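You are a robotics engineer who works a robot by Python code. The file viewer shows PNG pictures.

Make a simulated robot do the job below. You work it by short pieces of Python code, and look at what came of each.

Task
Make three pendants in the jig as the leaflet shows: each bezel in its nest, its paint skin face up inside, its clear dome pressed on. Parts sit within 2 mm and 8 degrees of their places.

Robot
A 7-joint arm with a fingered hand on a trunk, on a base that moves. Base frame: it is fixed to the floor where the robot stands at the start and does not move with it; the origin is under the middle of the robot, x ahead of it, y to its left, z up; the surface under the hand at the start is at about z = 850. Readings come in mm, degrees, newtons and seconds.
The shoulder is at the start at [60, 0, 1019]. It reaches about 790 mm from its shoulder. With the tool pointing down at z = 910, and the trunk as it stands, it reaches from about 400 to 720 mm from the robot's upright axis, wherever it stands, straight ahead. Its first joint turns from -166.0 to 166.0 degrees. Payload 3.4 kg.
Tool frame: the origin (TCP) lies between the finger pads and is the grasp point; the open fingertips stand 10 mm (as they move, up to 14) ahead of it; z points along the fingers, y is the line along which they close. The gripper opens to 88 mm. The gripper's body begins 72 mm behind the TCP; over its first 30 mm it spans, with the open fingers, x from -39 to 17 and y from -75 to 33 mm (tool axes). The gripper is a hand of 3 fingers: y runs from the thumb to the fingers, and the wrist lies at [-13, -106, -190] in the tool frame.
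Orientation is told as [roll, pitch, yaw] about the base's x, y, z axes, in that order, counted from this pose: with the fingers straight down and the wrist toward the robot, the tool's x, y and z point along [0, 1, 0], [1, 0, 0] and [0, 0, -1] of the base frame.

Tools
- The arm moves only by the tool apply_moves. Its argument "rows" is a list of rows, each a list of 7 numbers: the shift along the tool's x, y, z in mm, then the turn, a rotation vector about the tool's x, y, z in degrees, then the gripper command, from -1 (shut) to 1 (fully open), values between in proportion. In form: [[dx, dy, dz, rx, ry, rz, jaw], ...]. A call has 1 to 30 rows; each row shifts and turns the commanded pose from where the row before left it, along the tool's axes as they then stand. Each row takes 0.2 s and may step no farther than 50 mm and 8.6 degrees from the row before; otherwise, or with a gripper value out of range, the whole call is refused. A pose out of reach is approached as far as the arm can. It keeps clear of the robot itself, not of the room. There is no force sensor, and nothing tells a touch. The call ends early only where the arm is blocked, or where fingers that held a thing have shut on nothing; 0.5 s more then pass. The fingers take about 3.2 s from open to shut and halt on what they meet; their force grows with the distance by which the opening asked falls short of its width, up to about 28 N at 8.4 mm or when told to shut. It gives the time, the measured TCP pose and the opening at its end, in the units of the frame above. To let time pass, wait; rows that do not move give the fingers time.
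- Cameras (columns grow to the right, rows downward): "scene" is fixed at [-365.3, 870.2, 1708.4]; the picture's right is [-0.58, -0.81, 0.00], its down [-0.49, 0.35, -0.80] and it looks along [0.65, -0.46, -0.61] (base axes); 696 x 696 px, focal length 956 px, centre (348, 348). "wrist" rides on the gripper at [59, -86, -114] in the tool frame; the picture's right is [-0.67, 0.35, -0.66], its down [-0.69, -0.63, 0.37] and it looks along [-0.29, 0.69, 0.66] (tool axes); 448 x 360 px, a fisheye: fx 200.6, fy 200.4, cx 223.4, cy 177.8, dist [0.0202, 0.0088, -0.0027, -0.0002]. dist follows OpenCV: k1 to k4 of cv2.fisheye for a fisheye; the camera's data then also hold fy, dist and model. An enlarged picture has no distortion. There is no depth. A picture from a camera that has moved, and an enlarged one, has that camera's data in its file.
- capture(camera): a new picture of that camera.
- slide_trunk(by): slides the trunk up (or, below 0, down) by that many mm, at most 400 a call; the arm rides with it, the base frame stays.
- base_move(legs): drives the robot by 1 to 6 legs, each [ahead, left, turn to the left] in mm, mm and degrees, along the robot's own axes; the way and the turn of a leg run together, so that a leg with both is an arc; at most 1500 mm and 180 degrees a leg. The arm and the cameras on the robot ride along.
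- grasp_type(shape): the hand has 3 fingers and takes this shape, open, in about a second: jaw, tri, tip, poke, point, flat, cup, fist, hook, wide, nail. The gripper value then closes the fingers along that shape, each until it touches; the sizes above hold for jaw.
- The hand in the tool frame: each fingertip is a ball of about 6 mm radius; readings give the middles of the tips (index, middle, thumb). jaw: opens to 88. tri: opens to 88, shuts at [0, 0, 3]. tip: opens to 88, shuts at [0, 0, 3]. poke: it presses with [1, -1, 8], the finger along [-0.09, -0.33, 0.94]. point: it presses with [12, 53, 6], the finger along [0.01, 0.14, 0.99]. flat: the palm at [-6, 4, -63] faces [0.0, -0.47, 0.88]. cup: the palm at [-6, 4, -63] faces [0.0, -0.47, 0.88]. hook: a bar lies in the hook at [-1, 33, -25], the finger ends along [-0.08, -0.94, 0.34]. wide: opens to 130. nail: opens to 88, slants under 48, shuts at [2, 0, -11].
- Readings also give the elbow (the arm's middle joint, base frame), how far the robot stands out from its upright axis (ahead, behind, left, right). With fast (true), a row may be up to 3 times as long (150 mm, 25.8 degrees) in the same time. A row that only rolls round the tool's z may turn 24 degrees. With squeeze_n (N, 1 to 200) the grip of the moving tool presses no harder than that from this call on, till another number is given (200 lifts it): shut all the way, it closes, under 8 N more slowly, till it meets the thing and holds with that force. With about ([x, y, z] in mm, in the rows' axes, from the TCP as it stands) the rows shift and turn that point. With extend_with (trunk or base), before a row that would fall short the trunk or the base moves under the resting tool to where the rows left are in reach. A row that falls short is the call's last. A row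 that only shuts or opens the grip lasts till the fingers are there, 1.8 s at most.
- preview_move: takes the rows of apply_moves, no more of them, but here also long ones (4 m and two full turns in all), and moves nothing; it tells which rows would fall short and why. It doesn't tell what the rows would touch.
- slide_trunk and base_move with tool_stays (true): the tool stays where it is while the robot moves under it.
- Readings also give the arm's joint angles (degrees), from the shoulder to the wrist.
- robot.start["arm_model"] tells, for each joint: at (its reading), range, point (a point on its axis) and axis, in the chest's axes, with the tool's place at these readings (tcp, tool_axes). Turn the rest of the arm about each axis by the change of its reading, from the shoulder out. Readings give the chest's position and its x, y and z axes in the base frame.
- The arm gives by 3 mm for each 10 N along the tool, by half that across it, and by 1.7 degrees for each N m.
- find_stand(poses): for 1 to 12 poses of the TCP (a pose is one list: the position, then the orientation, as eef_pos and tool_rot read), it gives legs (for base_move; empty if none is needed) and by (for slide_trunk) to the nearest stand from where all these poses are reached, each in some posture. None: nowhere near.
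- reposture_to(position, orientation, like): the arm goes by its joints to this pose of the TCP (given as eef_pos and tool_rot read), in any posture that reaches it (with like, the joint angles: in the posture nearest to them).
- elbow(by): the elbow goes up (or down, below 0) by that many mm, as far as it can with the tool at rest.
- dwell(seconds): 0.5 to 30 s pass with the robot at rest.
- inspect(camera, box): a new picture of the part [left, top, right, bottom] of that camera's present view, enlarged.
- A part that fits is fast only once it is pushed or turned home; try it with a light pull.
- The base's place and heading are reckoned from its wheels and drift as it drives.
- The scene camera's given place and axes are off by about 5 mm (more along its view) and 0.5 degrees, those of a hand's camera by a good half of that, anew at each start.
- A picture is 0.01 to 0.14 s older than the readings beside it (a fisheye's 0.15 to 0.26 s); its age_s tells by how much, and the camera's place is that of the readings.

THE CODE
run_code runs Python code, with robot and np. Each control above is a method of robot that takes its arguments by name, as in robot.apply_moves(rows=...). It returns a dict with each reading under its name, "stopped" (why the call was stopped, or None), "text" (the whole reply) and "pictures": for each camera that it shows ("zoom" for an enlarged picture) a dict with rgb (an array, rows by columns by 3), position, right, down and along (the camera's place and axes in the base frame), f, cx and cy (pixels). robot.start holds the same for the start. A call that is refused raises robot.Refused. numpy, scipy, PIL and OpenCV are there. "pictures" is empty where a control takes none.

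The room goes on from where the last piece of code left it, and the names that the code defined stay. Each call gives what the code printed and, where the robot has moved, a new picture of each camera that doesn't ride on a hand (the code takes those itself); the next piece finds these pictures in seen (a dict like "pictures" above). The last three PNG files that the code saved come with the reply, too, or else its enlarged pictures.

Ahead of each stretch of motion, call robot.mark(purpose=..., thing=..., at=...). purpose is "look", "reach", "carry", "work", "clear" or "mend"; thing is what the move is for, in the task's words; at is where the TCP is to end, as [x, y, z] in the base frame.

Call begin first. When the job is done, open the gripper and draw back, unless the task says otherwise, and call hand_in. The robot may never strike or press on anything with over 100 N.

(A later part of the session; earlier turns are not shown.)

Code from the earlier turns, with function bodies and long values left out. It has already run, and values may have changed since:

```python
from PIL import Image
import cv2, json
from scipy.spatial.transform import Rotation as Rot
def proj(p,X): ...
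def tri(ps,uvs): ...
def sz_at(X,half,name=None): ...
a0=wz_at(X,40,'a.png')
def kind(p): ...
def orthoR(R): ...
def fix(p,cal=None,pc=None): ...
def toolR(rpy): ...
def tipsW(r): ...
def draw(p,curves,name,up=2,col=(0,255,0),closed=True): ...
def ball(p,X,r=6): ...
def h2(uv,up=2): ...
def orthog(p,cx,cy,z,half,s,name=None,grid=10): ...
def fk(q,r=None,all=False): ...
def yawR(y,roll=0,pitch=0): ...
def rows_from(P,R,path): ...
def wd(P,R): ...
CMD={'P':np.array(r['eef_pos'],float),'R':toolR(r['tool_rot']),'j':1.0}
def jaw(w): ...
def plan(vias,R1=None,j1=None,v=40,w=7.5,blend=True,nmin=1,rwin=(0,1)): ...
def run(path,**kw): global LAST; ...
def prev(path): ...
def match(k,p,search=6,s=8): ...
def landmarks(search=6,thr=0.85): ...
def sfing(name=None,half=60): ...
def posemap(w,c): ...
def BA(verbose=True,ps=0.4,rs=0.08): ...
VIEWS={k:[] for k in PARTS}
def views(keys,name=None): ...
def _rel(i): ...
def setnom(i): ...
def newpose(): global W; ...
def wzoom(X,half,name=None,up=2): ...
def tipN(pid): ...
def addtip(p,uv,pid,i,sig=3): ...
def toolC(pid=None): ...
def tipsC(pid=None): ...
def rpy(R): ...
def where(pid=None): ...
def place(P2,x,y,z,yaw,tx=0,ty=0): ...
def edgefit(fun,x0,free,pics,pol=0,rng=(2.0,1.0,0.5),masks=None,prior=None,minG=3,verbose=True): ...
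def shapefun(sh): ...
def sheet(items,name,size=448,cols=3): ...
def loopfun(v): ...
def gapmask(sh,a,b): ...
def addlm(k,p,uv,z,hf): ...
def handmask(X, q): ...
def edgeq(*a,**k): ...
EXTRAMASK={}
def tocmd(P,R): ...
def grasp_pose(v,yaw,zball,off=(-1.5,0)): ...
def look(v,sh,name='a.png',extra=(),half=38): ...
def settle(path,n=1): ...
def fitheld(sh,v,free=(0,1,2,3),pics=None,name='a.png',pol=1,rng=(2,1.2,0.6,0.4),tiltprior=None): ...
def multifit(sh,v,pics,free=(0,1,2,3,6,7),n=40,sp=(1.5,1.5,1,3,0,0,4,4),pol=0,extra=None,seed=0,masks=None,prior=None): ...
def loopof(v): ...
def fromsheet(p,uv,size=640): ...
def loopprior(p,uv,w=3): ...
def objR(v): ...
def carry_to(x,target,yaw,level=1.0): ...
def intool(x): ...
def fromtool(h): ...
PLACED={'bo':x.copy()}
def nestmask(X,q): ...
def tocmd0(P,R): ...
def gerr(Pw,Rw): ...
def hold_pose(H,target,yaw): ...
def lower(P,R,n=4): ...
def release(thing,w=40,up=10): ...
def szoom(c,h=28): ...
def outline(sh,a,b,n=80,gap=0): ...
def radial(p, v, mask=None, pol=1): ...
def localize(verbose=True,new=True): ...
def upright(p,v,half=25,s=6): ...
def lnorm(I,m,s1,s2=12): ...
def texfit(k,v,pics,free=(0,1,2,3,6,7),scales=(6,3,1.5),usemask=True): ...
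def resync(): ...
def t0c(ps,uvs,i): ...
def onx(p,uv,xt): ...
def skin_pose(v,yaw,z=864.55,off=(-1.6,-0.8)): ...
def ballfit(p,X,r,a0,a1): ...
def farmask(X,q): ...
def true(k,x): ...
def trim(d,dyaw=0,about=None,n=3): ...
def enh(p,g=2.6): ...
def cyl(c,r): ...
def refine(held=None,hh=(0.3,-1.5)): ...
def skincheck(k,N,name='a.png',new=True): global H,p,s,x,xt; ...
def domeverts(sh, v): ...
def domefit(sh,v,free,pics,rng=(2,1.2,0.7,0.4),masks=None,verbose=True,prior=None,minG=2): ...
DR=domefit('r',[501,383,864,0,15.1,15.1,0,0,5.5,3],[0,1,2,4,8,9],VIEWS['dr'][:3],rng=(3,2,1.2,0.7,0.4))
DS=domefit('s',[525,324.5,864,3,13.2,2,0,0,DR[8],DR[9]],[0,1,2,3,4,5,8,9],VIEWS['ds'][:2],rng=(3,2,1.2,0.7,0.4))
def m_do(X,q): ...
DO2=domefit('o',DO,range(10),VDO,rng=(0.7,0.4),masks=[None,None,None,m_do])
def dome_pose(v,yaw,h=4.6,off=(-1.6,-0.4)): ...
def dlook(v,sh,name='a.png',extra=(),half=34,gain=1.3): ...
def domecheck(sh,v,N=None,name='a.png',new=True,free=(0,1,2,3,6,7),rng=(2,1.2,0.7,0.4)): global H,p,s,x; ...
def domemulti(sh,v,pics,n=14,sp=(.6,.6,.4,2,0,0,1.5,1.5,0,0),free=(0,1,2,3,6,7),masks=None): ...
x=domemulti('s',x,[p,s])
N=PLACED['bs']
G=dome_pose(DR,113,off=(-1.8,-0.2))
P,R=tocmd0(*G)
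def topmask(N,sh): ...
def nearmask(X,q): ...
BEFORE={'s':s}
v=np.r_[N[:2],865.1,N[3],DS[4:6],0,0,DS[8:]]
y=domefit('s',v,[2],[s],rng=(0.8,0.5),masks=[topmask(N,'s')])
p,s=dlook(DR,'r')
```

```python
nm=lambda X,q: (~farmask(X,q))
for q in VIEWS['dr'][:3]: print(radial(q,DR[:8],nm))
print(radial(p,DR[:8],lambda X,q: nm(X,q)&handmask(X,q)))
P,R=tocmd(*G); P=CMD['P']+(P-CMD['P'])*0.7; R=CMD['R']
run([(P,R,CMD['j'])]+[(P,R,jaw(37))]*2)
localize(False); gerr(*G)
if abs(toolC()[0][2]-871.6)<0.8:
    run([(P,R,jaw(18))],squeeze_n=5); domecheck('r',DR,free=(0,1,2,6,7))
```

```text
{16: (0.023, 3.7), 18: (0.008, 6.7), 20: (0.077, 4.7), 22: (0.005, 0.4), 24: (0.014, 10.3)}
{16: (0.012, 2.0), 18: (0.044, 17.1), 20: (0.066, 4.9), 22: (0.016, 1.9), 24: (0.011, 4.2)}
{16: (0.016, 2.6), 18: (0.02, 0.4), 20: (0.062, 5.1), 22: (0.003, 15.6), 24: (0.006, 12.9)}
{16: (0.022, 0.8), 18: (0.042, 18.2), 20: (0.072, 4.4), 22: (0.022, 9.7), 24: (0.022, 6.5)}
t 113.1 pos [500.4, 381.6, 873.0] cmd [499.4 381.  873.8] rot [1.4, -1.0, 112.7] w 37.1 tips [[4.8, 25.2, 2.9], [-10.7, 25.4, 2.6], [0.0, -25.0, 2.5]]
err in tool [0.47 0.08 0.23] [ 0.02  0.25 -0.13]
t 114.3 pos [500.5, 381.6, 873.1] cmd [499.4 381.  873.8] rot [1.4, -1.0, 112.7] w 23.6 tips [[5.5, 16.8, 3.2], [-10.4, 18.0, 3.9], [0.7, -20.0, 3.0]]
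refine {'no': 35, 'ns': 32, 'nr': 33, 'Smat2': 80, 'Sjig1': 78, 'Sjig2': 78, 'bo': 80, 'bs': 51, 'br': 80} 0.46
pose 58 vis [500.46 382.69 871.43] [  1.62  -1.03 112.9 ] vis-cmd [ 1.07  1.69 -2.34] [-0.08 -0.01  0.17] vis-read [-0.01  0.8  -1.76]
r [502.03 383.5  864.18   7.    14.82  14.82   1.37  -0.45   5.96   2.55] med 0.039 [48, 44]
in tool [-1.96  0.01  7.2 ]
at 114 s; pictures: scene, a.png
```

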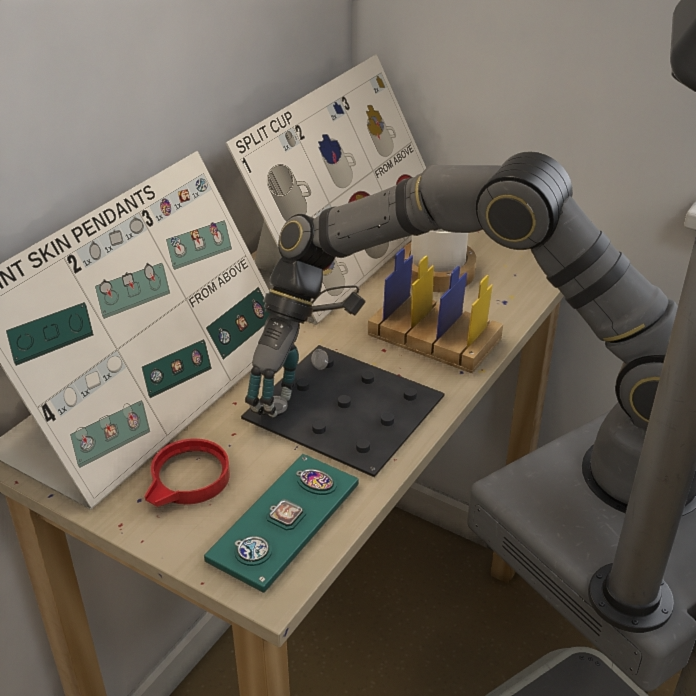

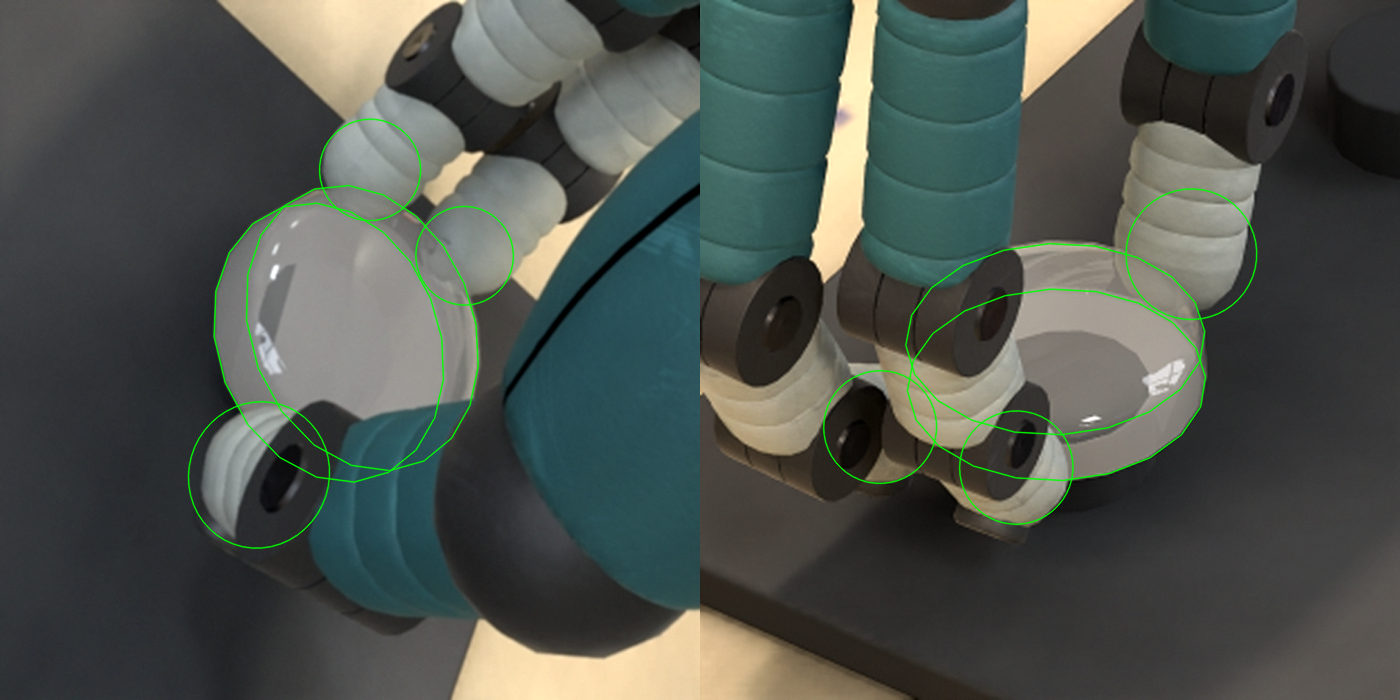

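```python
print(radial(p,x[:8],lambda X,q: nm(X,q)&handmask(X,q))[20])
x[3]=22.9; x[6:8]*=0.6; H=intool(x[:8])
N=PLACED['br']; OFF=np.array([-0.9,2.0,-1.5])
P,R=tocmd0(*hold_pose(H,[N[0],N[1],873.0],24.5))
robot.mark(purpose='carry',thing='round clear dome',at=(P-[0,0,7]).round(1).tolist())
run(settle(plan([CMD['P']+[0,0,30],P+[0,0,18],P],R,None,v=34,rwin=(0.15,0.9)),3))
domecheck('r',None,N,rng=(1,0.6,0.4),free=(0,1,2,6,7))
```

```text
(0.073, 7.0)
t 117.6 pos [301.8, 537.0, 883.0] cmd [301.9 533.6 881.8] rot [2.0, -0.6, 114.2] w 25.8 tips [[4.8, 17.5, 3.7], [-8.8, 16.2, 3.0], [1.1, -20.3, 2.6]]
refine {'ns': 56, 'nr': 32, 'Sjig2': 77, 'bs': 52, 'br': 25} 0.29
pose 59 vis [300.7  536.66 882.06] [  1.97  -0.49 114.25] vis-cmd [-1.23  3.1   0.29] [ 0.09 -0.21  0.  ] vis-read [-1.22 -0.16 -1.38]
r [302.31 536.62 875.38  24.25  14.82  14.82  -0.11  -2.25   5.96   2.55] med 0.034 [41, 37]
in tool [-1.68 -0.75  6.62]
err [-0.23  0.31] -1.25
at 118 s; pictures: scene, a.png
```

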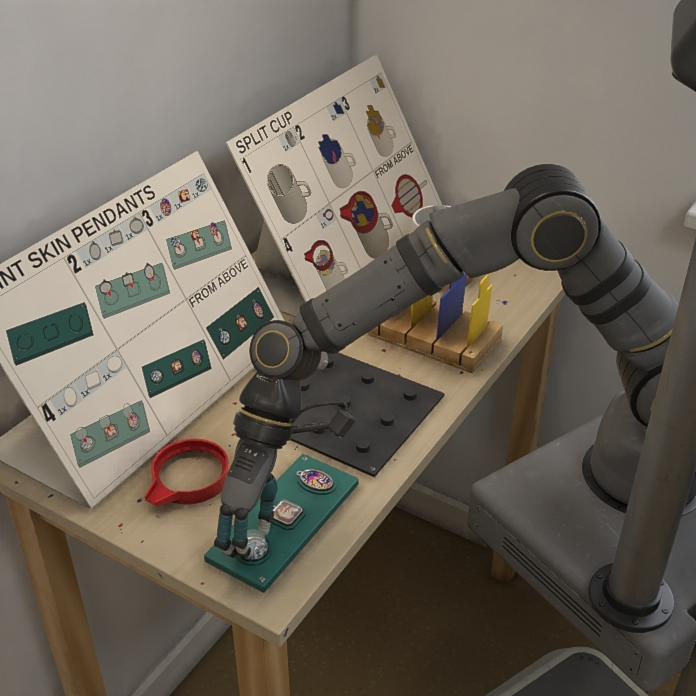

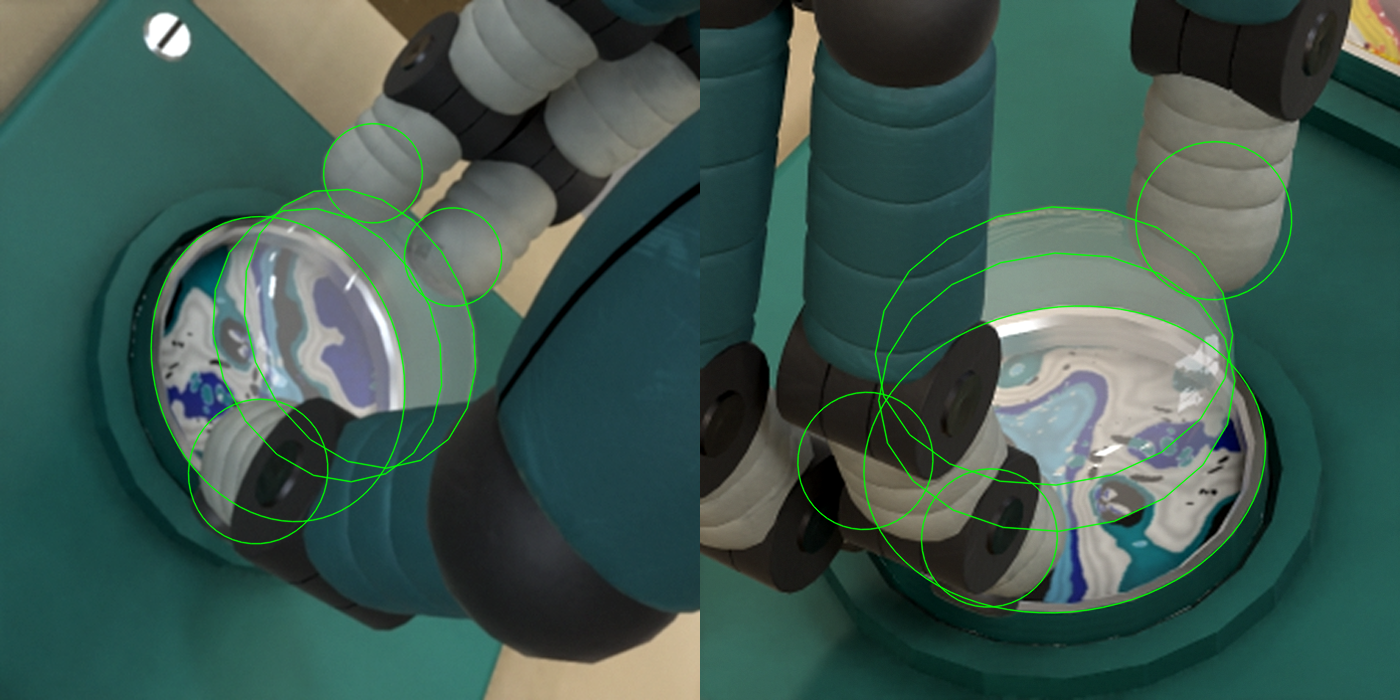

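```python
P=CMD['P']+[0.3,0.3,-7.3]
run(settle(lower(P,CMD['R'],4),1))
domecheck('r',None,N,rng=(1,0.6,0.4),free=(0,1,2,6,7))
```

```text
t 119.1 pos [302.4, 536.9, 875.4] cmd [302.2 533.9 874.5] rot [2.0, -0.7, 114.2] w 25.4 tips [[4.8, 17.5, 3.7], [-8.5, 16.9, 1.9], [0.3, -18.8, 2.4]]
refine {'ns': 56, 'nr': 24, 'Sjig2': 74, 'bs': 52, 'br': 24} 0.33
pose 60 vis [301.02 536.84 873.78] [  1.95  -0.57 114.29] vis-cmd [-1.21  2.97 -0.69] [ 0.17 -0.2   0.04] vis-read [-0.1  -0.43 -1.07]
r [302.84 536.66 867.12  24.26  14.82  14.82   0.27  -1.93   5.96   2.55] med 0.06 [45, 41]
in tool [-1.81 -0.97  6.6 ]
err [0.29 0.35] -1.24
at 119 s; pictures: scene, a.png
```

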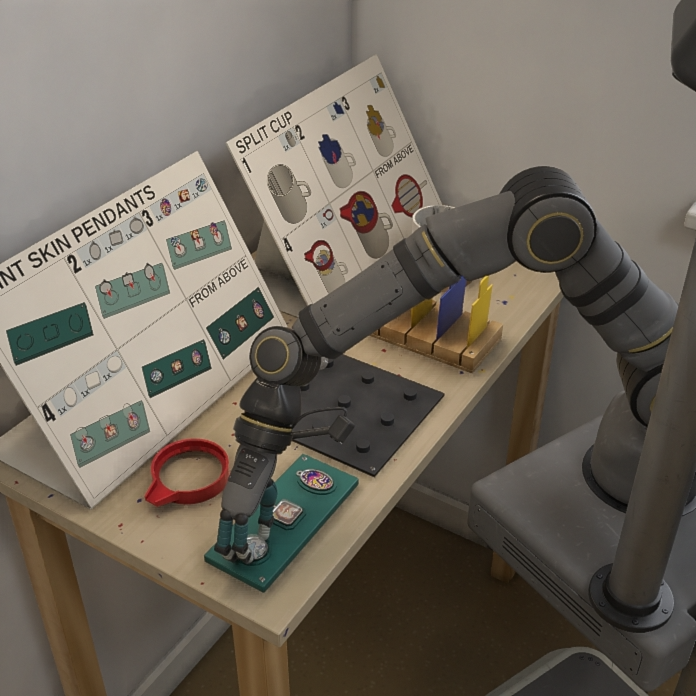

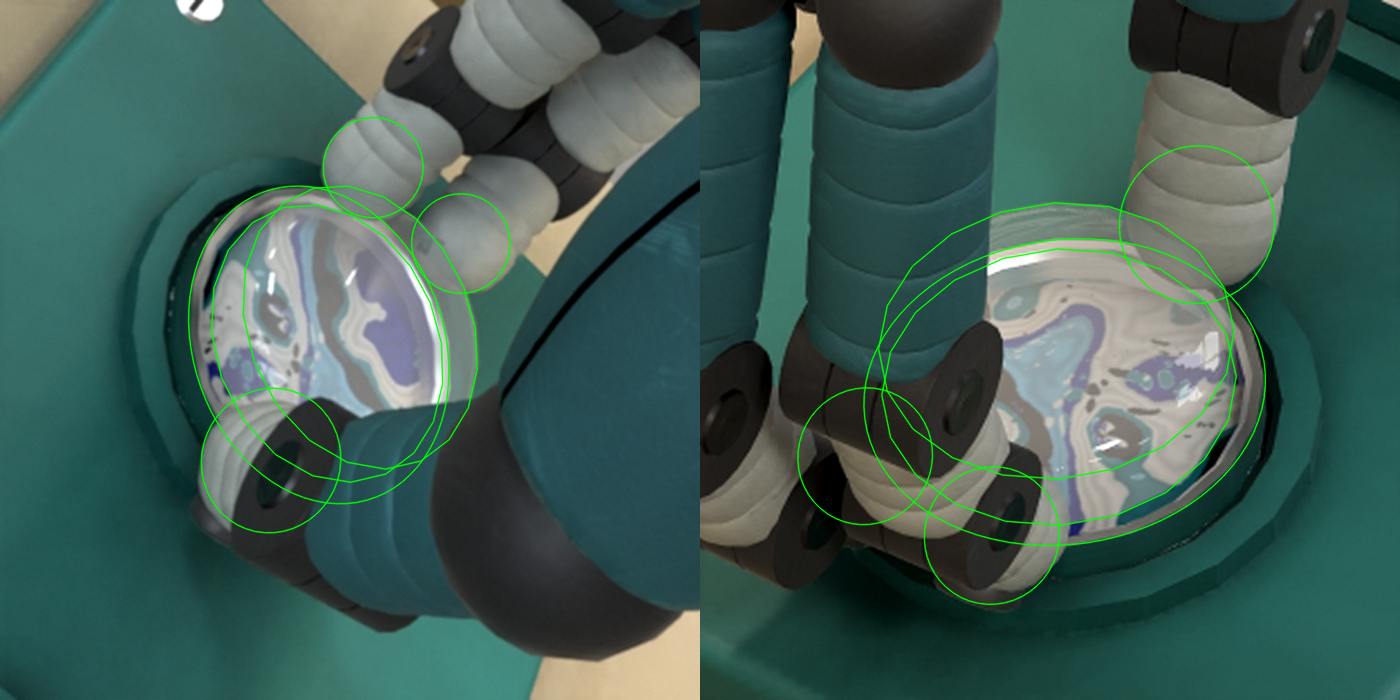

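```python
trim(np.array([-0.25,-0.35,-0.8]),n=2)
release('round clear dome',43,up=24)
newpose(); p=wzoom(N[:3],36); s=szoom(N)
sheet([(p,[]),(s,[])],'a.png',700,2)
VDO=[VIEWS['do'][0],a0,VIEWS['do'][2],VIEWS['do'][3]]
DO=domefit('o',np.r_[DO2[:4],19.85,12.4,DO2[6:8],5.8,2.6],[0,1,2,3,6,7,8,9],VDO,rng=(1.2,0.7,0.4),masks=[None,None,m_do,None])
print(objR(DO).T.round(3), np.degrees(np.arccos(objR(DO)[2,2])), np.vstack(domeverts('o',DO))[:,2].min())
post=edgefit(shapefun('r'),[549.3,268.5,864.2,0,8.5,8.5],[0,1,4],[VIEWS['do'][0],a0],pol=0,rng=(1.5,0.8,0.5),minG=0.5)
sheet([(enh(q,1.9),domeverts('o',DO)[:2]+[shapefun('r')(post)]) for q in VDO],'b.png',600,2)
```

```text
t 119.7 pos [302.2, 536.6, 875.1] cmd [302.  533.5 873.7] rot [1.9, -0.7, 114.3] w 25.5 tips [[4.8, 17.5, 3.7], [-8.5, 16.9, 1.9], [0.3, -18.8, 2.4]]
t 121.9 pos [302.8, 536.4, 896.9] cmd [302.  533.5 897.7] rot [1.9, -0.7, 114.3] w 43.4 tips [[4.2, 28.0, 2.5], [-8.4, 28.1, 3.8], [0.0, -27.9, 2.5]]
o [553.57 276.94 863.51 -15.12  19.85  12.4  -41.37  15.49   5.47   3.5 ] med 0.09 [100, 100, 40, 100]
[[ 0.956 -0.286 -0.066]
 [ 0.162  0.702 -0.694]
 [ 0.244  0.653  0.717]] 44.16926972383514 854.8392098272005
[550.02 267.55 864.2    0.     8.73   8.5 ] med 0.087 n [44, 80]
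at 122 s; pictures: scene, a.png, b.png
```

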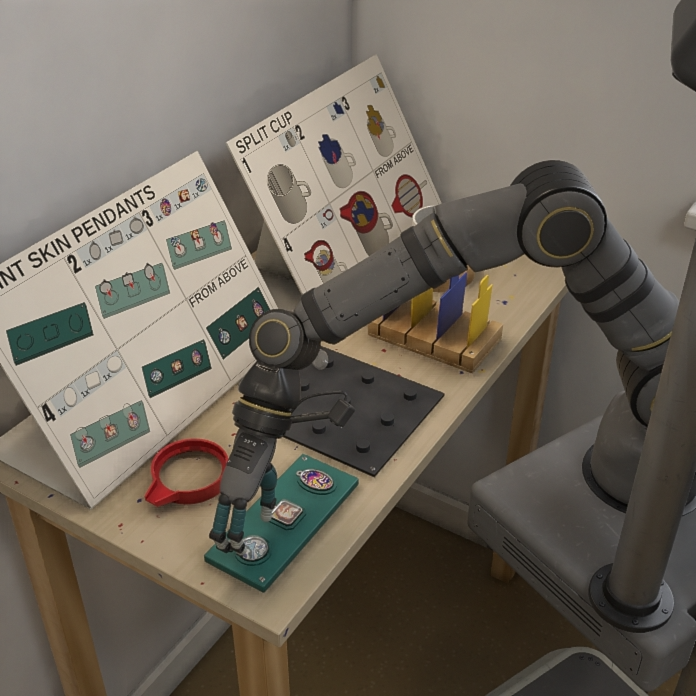

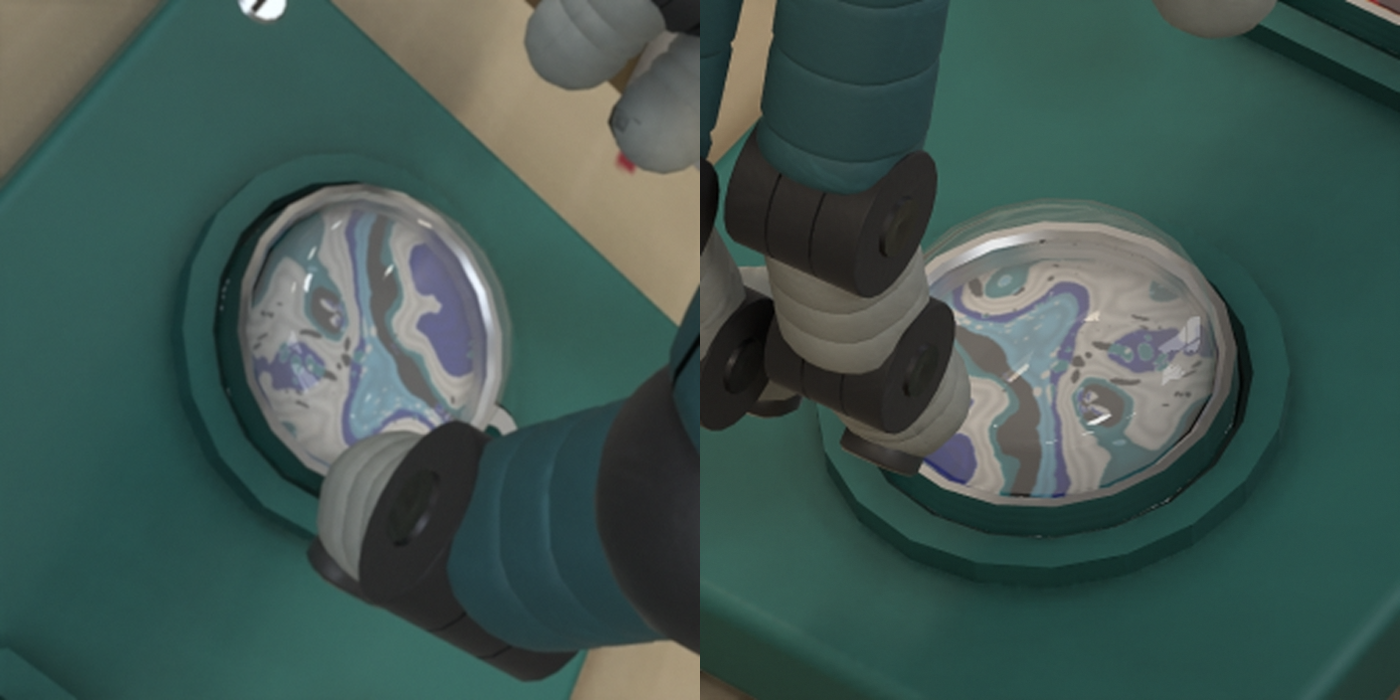

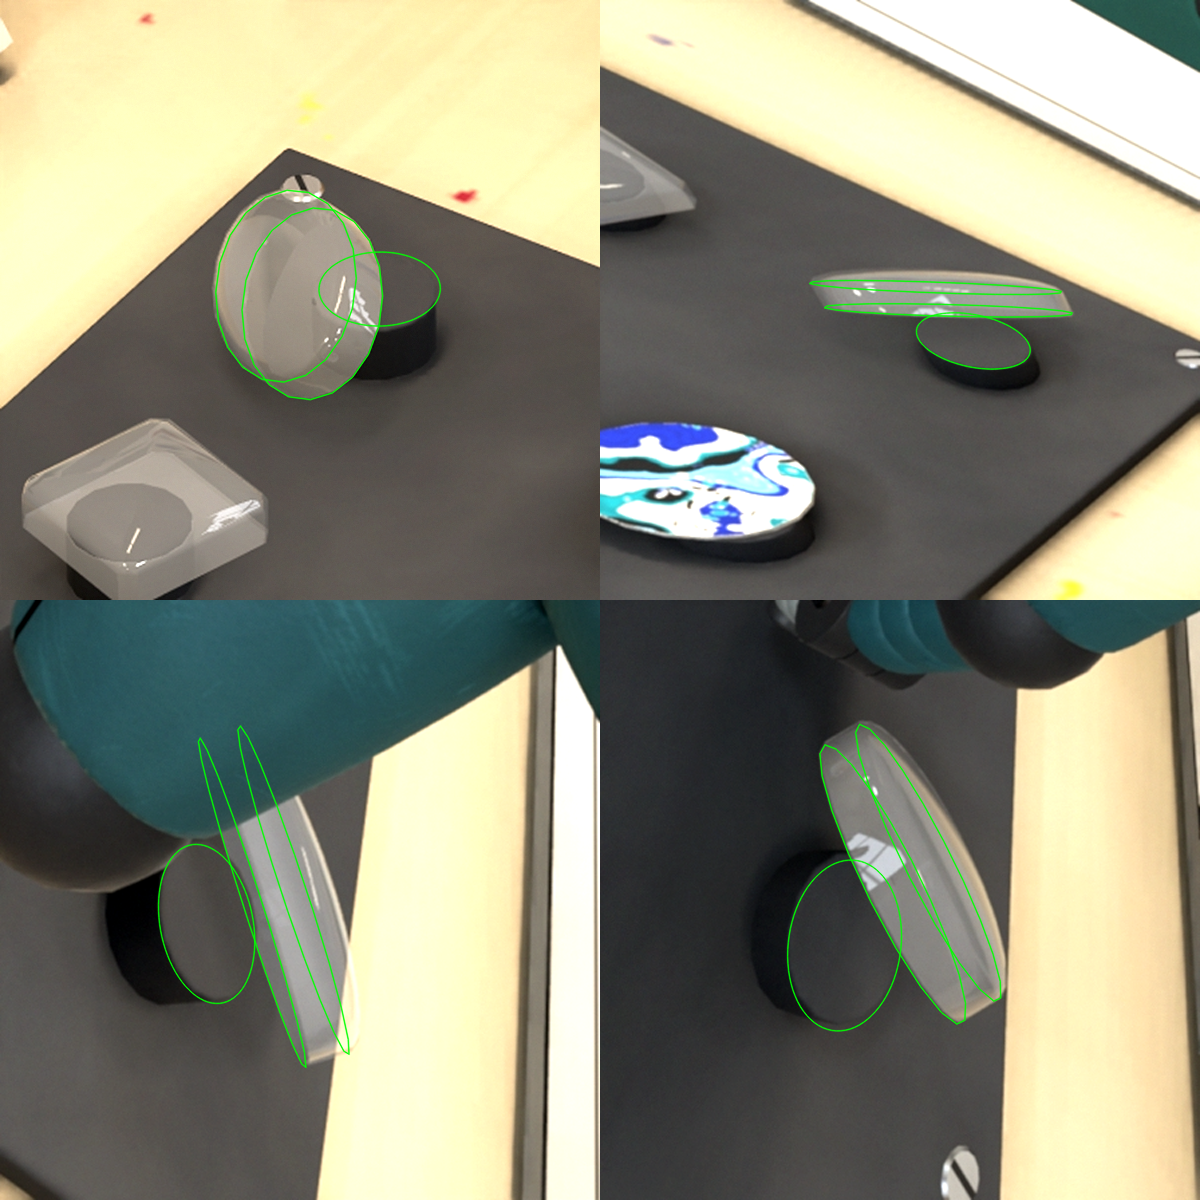

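```python
EXTRAMASK['br']=nearmask
def oval_grasp(v,h=4.3):
    A=objR(v); R=np.c_[A[:,1],A[:,0],-A[:,2]]@Rot.from_rotvec([-1.6,3.5,0],degrees=True).as_matrix()
    return v[:3]+h*A[:,2]-R@np.array([0.0,0.3,3.0]),R
G=oval_grasp(DO)
tp=G[0]+np.array([[5.2,24,3.4],[-9.2,21,3.1],[0,-25,2.7]])@G[1].T
print('tips world',tp.round(1),'in dome',((tp-DO[:3])@objR(DO)).round(1),rpy(G[1]))
A_,B_,C_=np.array([649,272,851.]),np.array([487,658,851.]),np.array([784,331,1116.]); nl=np.cross(B_-A_,C_-A_); nl/=np.linalg.norm(nl); nl*=-np.sign(nl[0])
HS=[([5,44,-8],10),([-9,46,-8],10),([5,48,-25],10),([0,25,-70],22),([0,-38,-20],10),([-10,-45,-110],46),([-13,-80,-150],50),([-13,-106,-190],60),([63,-95,-123],24)]
def clearance(path):
    z=[];l=[]
    for P,R,_ in path:
        for c,r in HS: X=P+R@np.array(c,float); z.append(X[2]-r); l.append((X-A_)@nl-r)
    z=np.reshape(z,(len(path),-1)); print('lowest',z.min(1).round(0),'leaflet',min(l).round(0))
OFF=np.array([0,1.5,-2.0])
P,R=tocmd0(*G)
path=plan([CMD['P']+[30,-30,35],P+[0,0,50],P+[0,0,14]],R,jaw(53),v=40,rwin=(0.03,0.88)); clearance(path); print(len(path)); 
N=PLACED['bo']
prev(path[::2]+[(P,R,0),(P+[0,0,20],yawR(-17),0),([N[0],N[1],880],yawR(22),0)])
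```

```text
tips world [[578.3 277.  861.9]
 [572.9 267.3 871.6]
 [530.3 286.7 868. ]] in dome [[ 23.7   5.2   4.9]
 [ 20.7  -9.2   4.2]
 [-25.3   0.    3.9]] [-40.48198762   2.57745931 -15.56532235]
lowest [896. 898. 901. 905. 910. 916. 920. 923. 923. 921. 919. 917. 915. 914.
 912. 911. 911. 910. 910. 910. 910. 910. 911. 911. 911. 909. 902. 893.
 886. 880. 877. 876.] leaflet 42.0
32
every row is in reach
fingertips at the last pose, as now bent (base frame): [[377.0, 432.0, 878.0], [383.0, 420.0, 878.0], [327.0, 407.0, 879.0]]
at 122 s; pictures: scene
```

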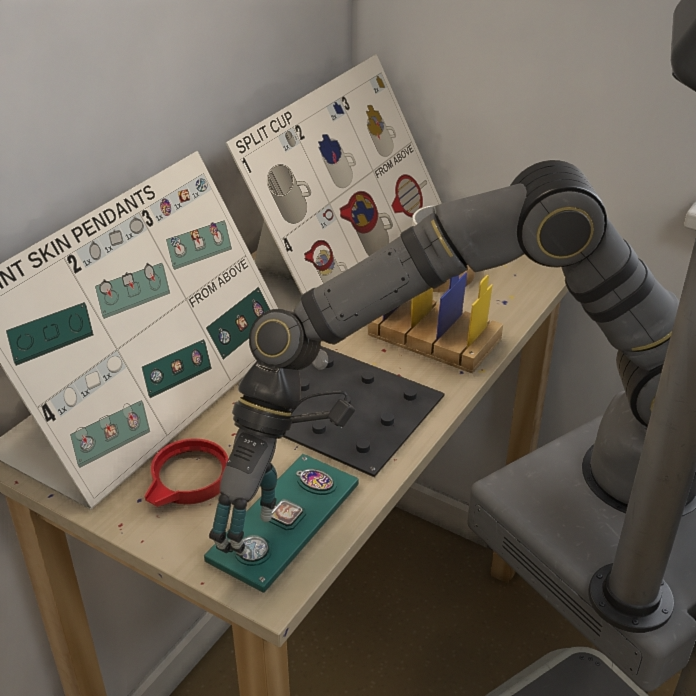

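```python
robot.mark(purpose='reach',thing='oval clear dome',at=P.round(1).tolist())
path=settle(plan([CMD['P']+[30,-30,35],P+[0,0,50],P+[0,0,12]],R,jaw(51),v=40,w=8.5,rwin=(0.0,0.9)),3); print(len(path))
run(path)
for k,D in (('s',DS),('r',DR)):
    B=PLACED['b'+k]; BEFORE[k]=szoom(B,22)
localize(); p,s=dlook(DO,'o',half=42); gerr(*G)
Image.fromarray(W['rgb']).resize((896,720)).save('c.png')
```

```text
30
t 127.9 pos [554.3, 280.5, 883.2] cmd [554.9 280.2 882.9] rot [-40.4, 2.7, -15.6] w 50.0 tips [[4.7, 30.9, 2.2], [-8.7, 30.8, 3.3], [0.1, -32.2, 3.7]]
{'Lred2': 0.1, 'Lblue4': 0.1, 'Lblue6': 0.3, 'Smat1': 0.2}
pose 62 vis [553.83 281.73 882.16] [-40.32   2.72 -15.58] vis-cmd [-1.12  1.55 -0.72] [0.1  0.04 0.23] vis-read [ 0.18  1.25 -0.92]
err in tool [8.74 1.72 9.91] [-0.11 -0.17  0.08]
at 128 s; pictures: scene, a.png, c.png
```

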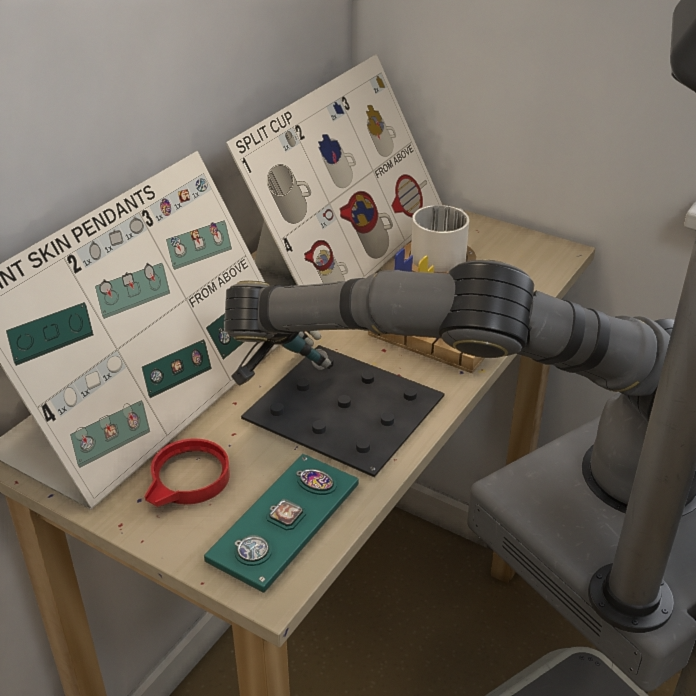

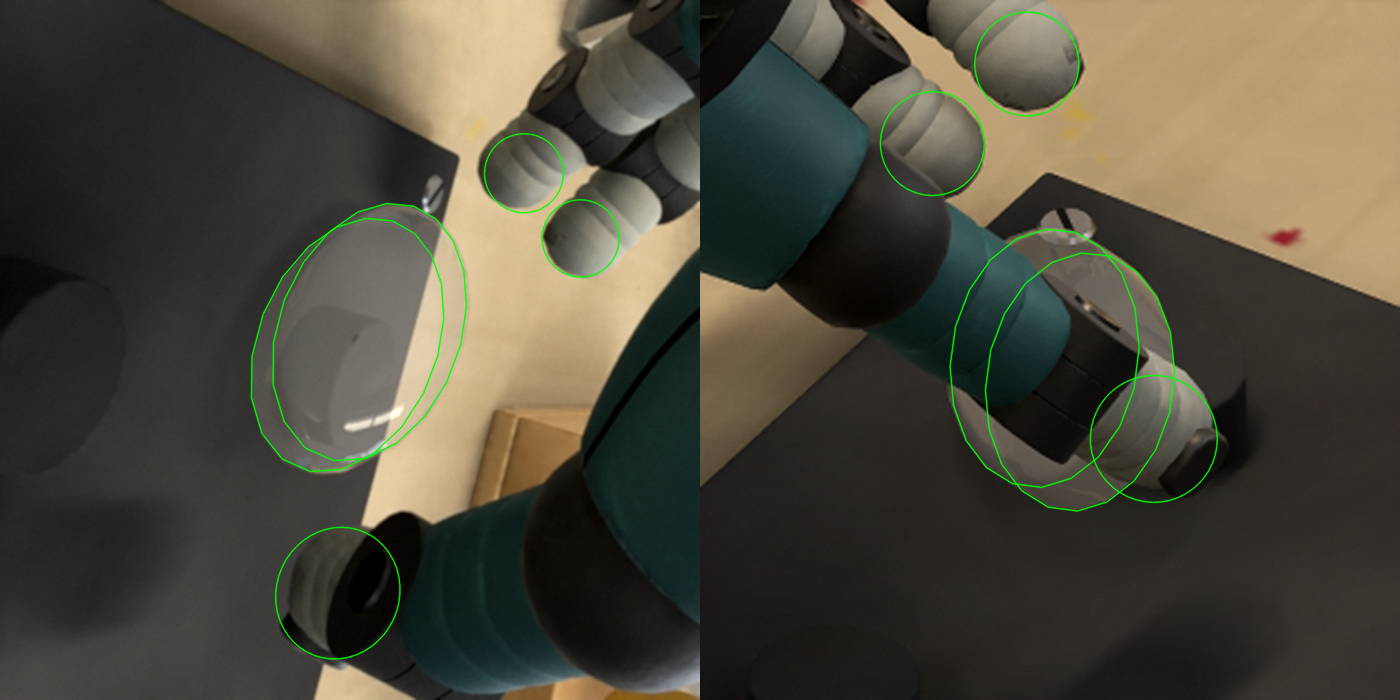

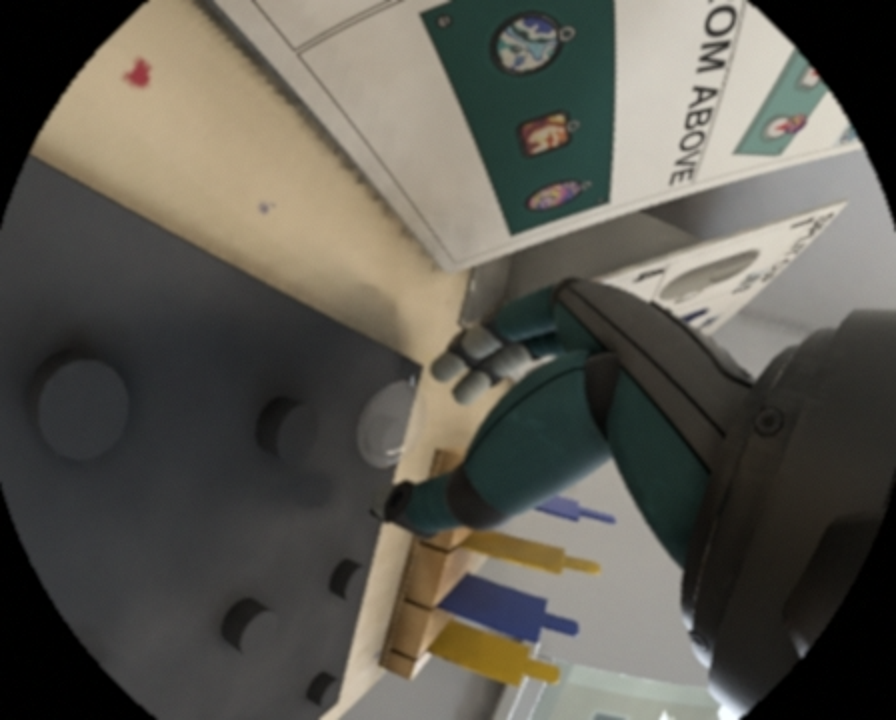

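```python
Pv,Rv=toolC()
for i,(wa,sa) in enumerate((((70,215),(300,80)),((40,200),(350,150)))):
    Xa,_=ballfit(p,tipsC()[i],5.5,*wa); Xb,_=ballfit(s,tipsC()[i],5.5,*sa)
    X,e=tri([fix(p),fix(s)],[proj(fix(p),Xa)[0],proj(fix(s),Xb)[0]]); print(i,((X-Pv)@Rv).round(2),np.round(e,2))
VDO.append(p)
DO=domefit('o',DO,[0,1,2,3,6,7],VDO,rng=(0.7,0.4),masks=[None,None,m_do,None,None]); G=oval_grasp(DO)
P,R=tocmd(G[0]+[0,0,0.9],G[1]); R=CMD['R']
run(settle(lower(P,R,5),1))
localize(); p,s=dlook(DO,'o',half=42); gerr(*G)
def tipsdome(v):
    Pv,Rv=toolC(); tp=Pv+np.array([[5.2,24,3.2],[-9.2,21,3.1],[0,-25,2.8]])@Rv.T; print('z',tp[:,2].round(1),'in dome',((tp-v[:3])@objR(v)).round(1).tolist())
tipsdome(DO)
```

```text
0 [ 5.33 31.89  3.56] [0.02 0.02]
1 [-9.16 30.88  3.13] [0.06 0.06]
o [553.51 276.94 863.55 -15.14  19.85  12.4  -41.42  15.49   5.47   3.5 ] med 0.086 [100, 100, 44, 100, 68]
t 129.6 pos [556.0, 281.2, 870.0] cmd [556.  280.1 870.6] rot [-40.4, 2.7, -15.6] w 50.0 tips [[4.7, 30.9, 2.2], [-8.7, 30.8, 3.3], [0.1, -32.2, 3.7]]
{'Lred2': 0.2, 'Lblue4': 0.1, 'Lblue6': 0.3, 'Smat1': 0.1}
pose 63 vis [555.37 282.58 870.31] [-40.32   2.7  -15.57] vis-cmd [-0.64  2.45 -0.24] [0.09 0.02 0.24] vis-read [0.13 1.33 0.13]
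err in tool [ 0.14 -0.16  1.71] [-0.1  -0.22  0.1 ]
z [863.4 872.9 869.4] in dome [[23.8, 5.0, 6.8], [20.8, -9.4, 5.8], [-25.2, -0.3, 5.5]]
at 130 s; pictures: scene, a.png
```

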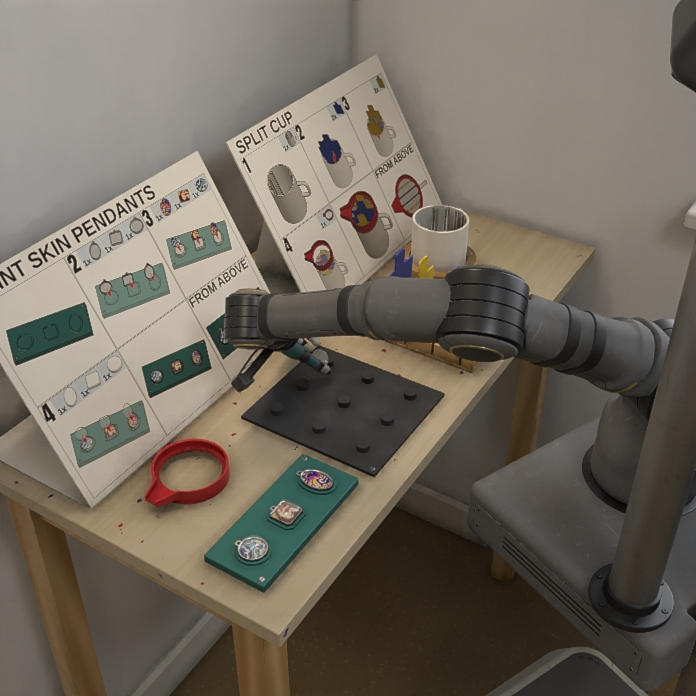

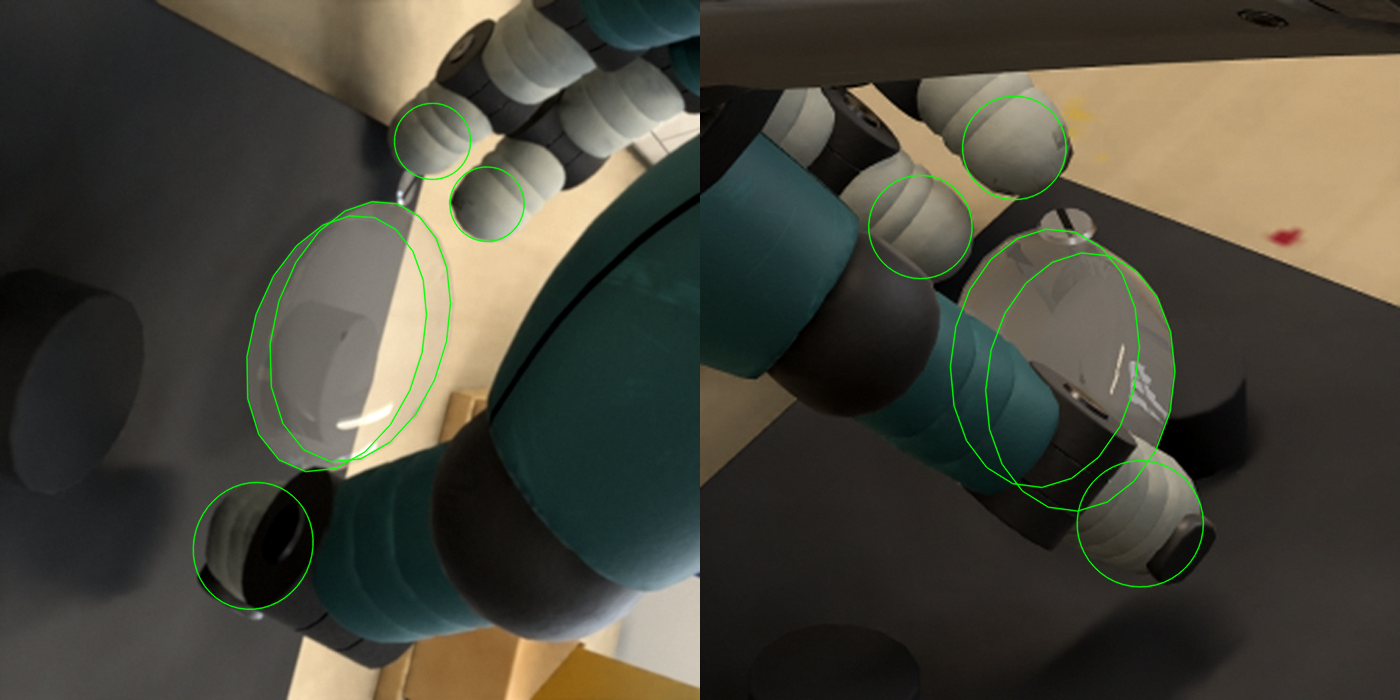

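```python
P=CMD['P']+CMD['R']@[-0.05,-0.1,1.9]; R=CMD['R']
run([(P,R,jaw(45.5))]*4)
localize(); p,s=dlook(DO,'o',half=42); gerr(*G); tipsdome(DO)
```

```text
t 130.6 pos [555.1, 281.1, 869.4] cmd [555.5 279.  869.1] rot [-40.4, 2.7, -15.6] w 45.5 tips [[5.0, 28.6, 3.1], [-9.0, 29.2, 3.5], [-0.2, -28.5, 3.4]]
{'Lred2': 0.1, 'Lblue4': 0.1, 'Lblue6': 0.3}
pose 64 vis [555.47 281.81 868.95] [-40.29   2.65 -15.57] vis-cmd [-0.03  2.86 -0.19] [ 0.1  -0.03  0.24] vis-read [ 0.43  0.98 -0.89]
err in tool [-0.18 -0.52  0.22] [-0.07 -0.25  0.07]
z [862.  871.6 868. ] in dome [[24.2, 5.4, 5.3], [21.2, -9.0, 4.4], [-24.8, 0.2, 4.1]]
at 131 s; pictures: scene, a.png
```

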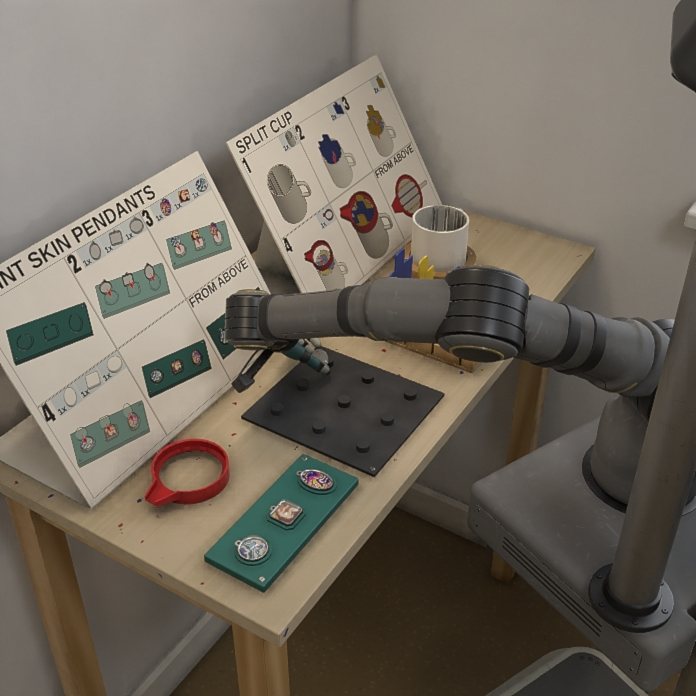

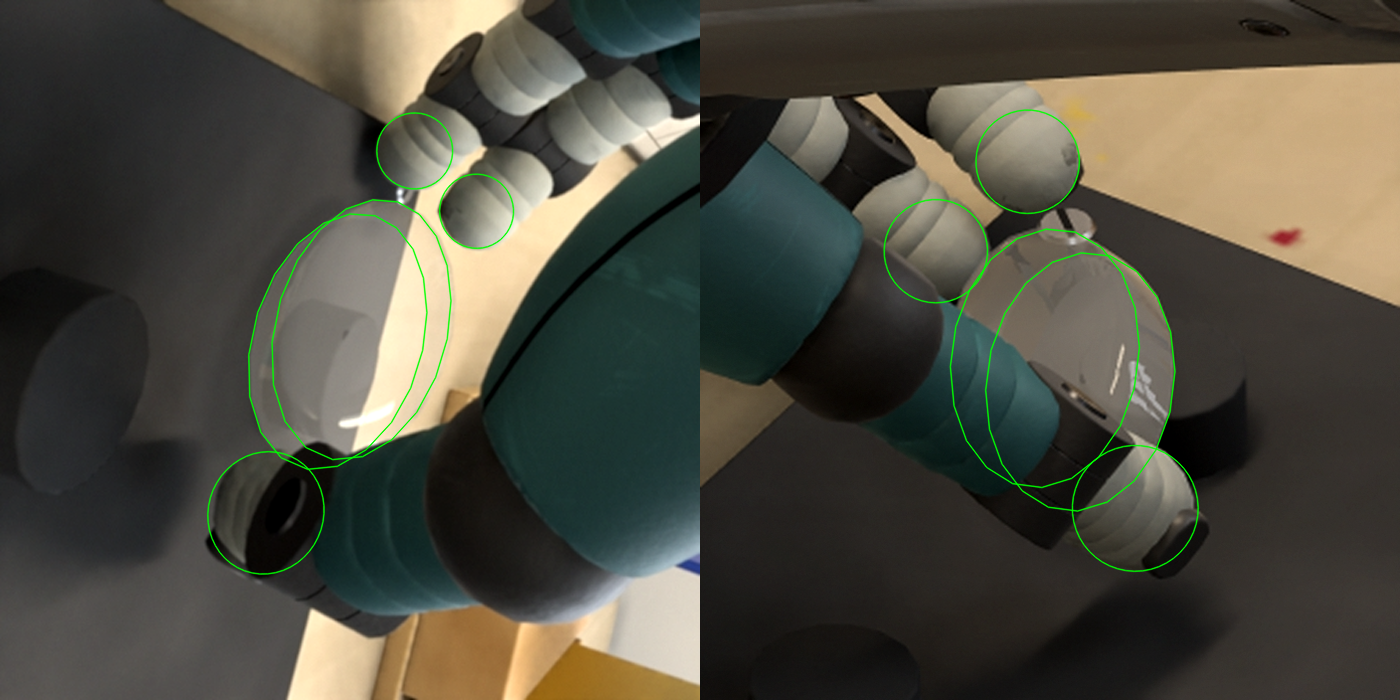

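```python
run([(P,R,jaw(27))],squeeze_n=4)
localize(); p,s=dlook(DO,'o',None,half=42)
x=domemulti('o',DO,[p,s],n=20,sp=(.8,.8,.6,3,0,0,2,2,0,0)); H=intool(x[:8]); print(H[0].round(2),Rot.from_matrix(H[1]@np.array([[0,1,0],[1,0,0],[0,0,-1]])).as_rotvec(degrees=True).round(1))
print(((tipsC()-x[:3])@objR(x)).round(1))
dlook(x,'o',half=42);
```

```text
t 131.9 pos [555.1, 281.0, 869.3] cmd [555.5 279.  869.1] rot [-40.4, 2.7, -15.6] w 34.7 tips [[5.4, 24.2, 3.3], [-9.0, 23.3, 2.5], [-0.2, -23.9, 2.5]]
{'Lred2': 0.0, 'Lblue6': 0.2}
pose 65 vis [555.33 281.81 868.83] [-40.37   2.71 -15.56] vis-cmd [-0.17  2.85 -0.31] [0.04 0.05 0.25] vis-read [ 0.31  1.08 -0.9 ]
0.021 92 [555.14 276.86 863.5  -13.34  19.85  12.4  -35.86  14.53   5.47   3.5 ]
0.023 94 [555.13 276.87 863.52 -13.26  19.85  12.4  -35.96  14.5    5.47   3.5 ]
0.024 93 [555.19 276.92 863.45 -13.74  19.85  12.4  -34.93  14.19   5.47   3.5 ]
[-0.26  1.39  7.14] [ 1.9  2.  -2. ]
[[ 22.9   5.    4.4]
 [ 21.4  -9.3   5.7]
 [-25.4   1.1   3.8]]
at 132 s; pictures: scene, a.png
```

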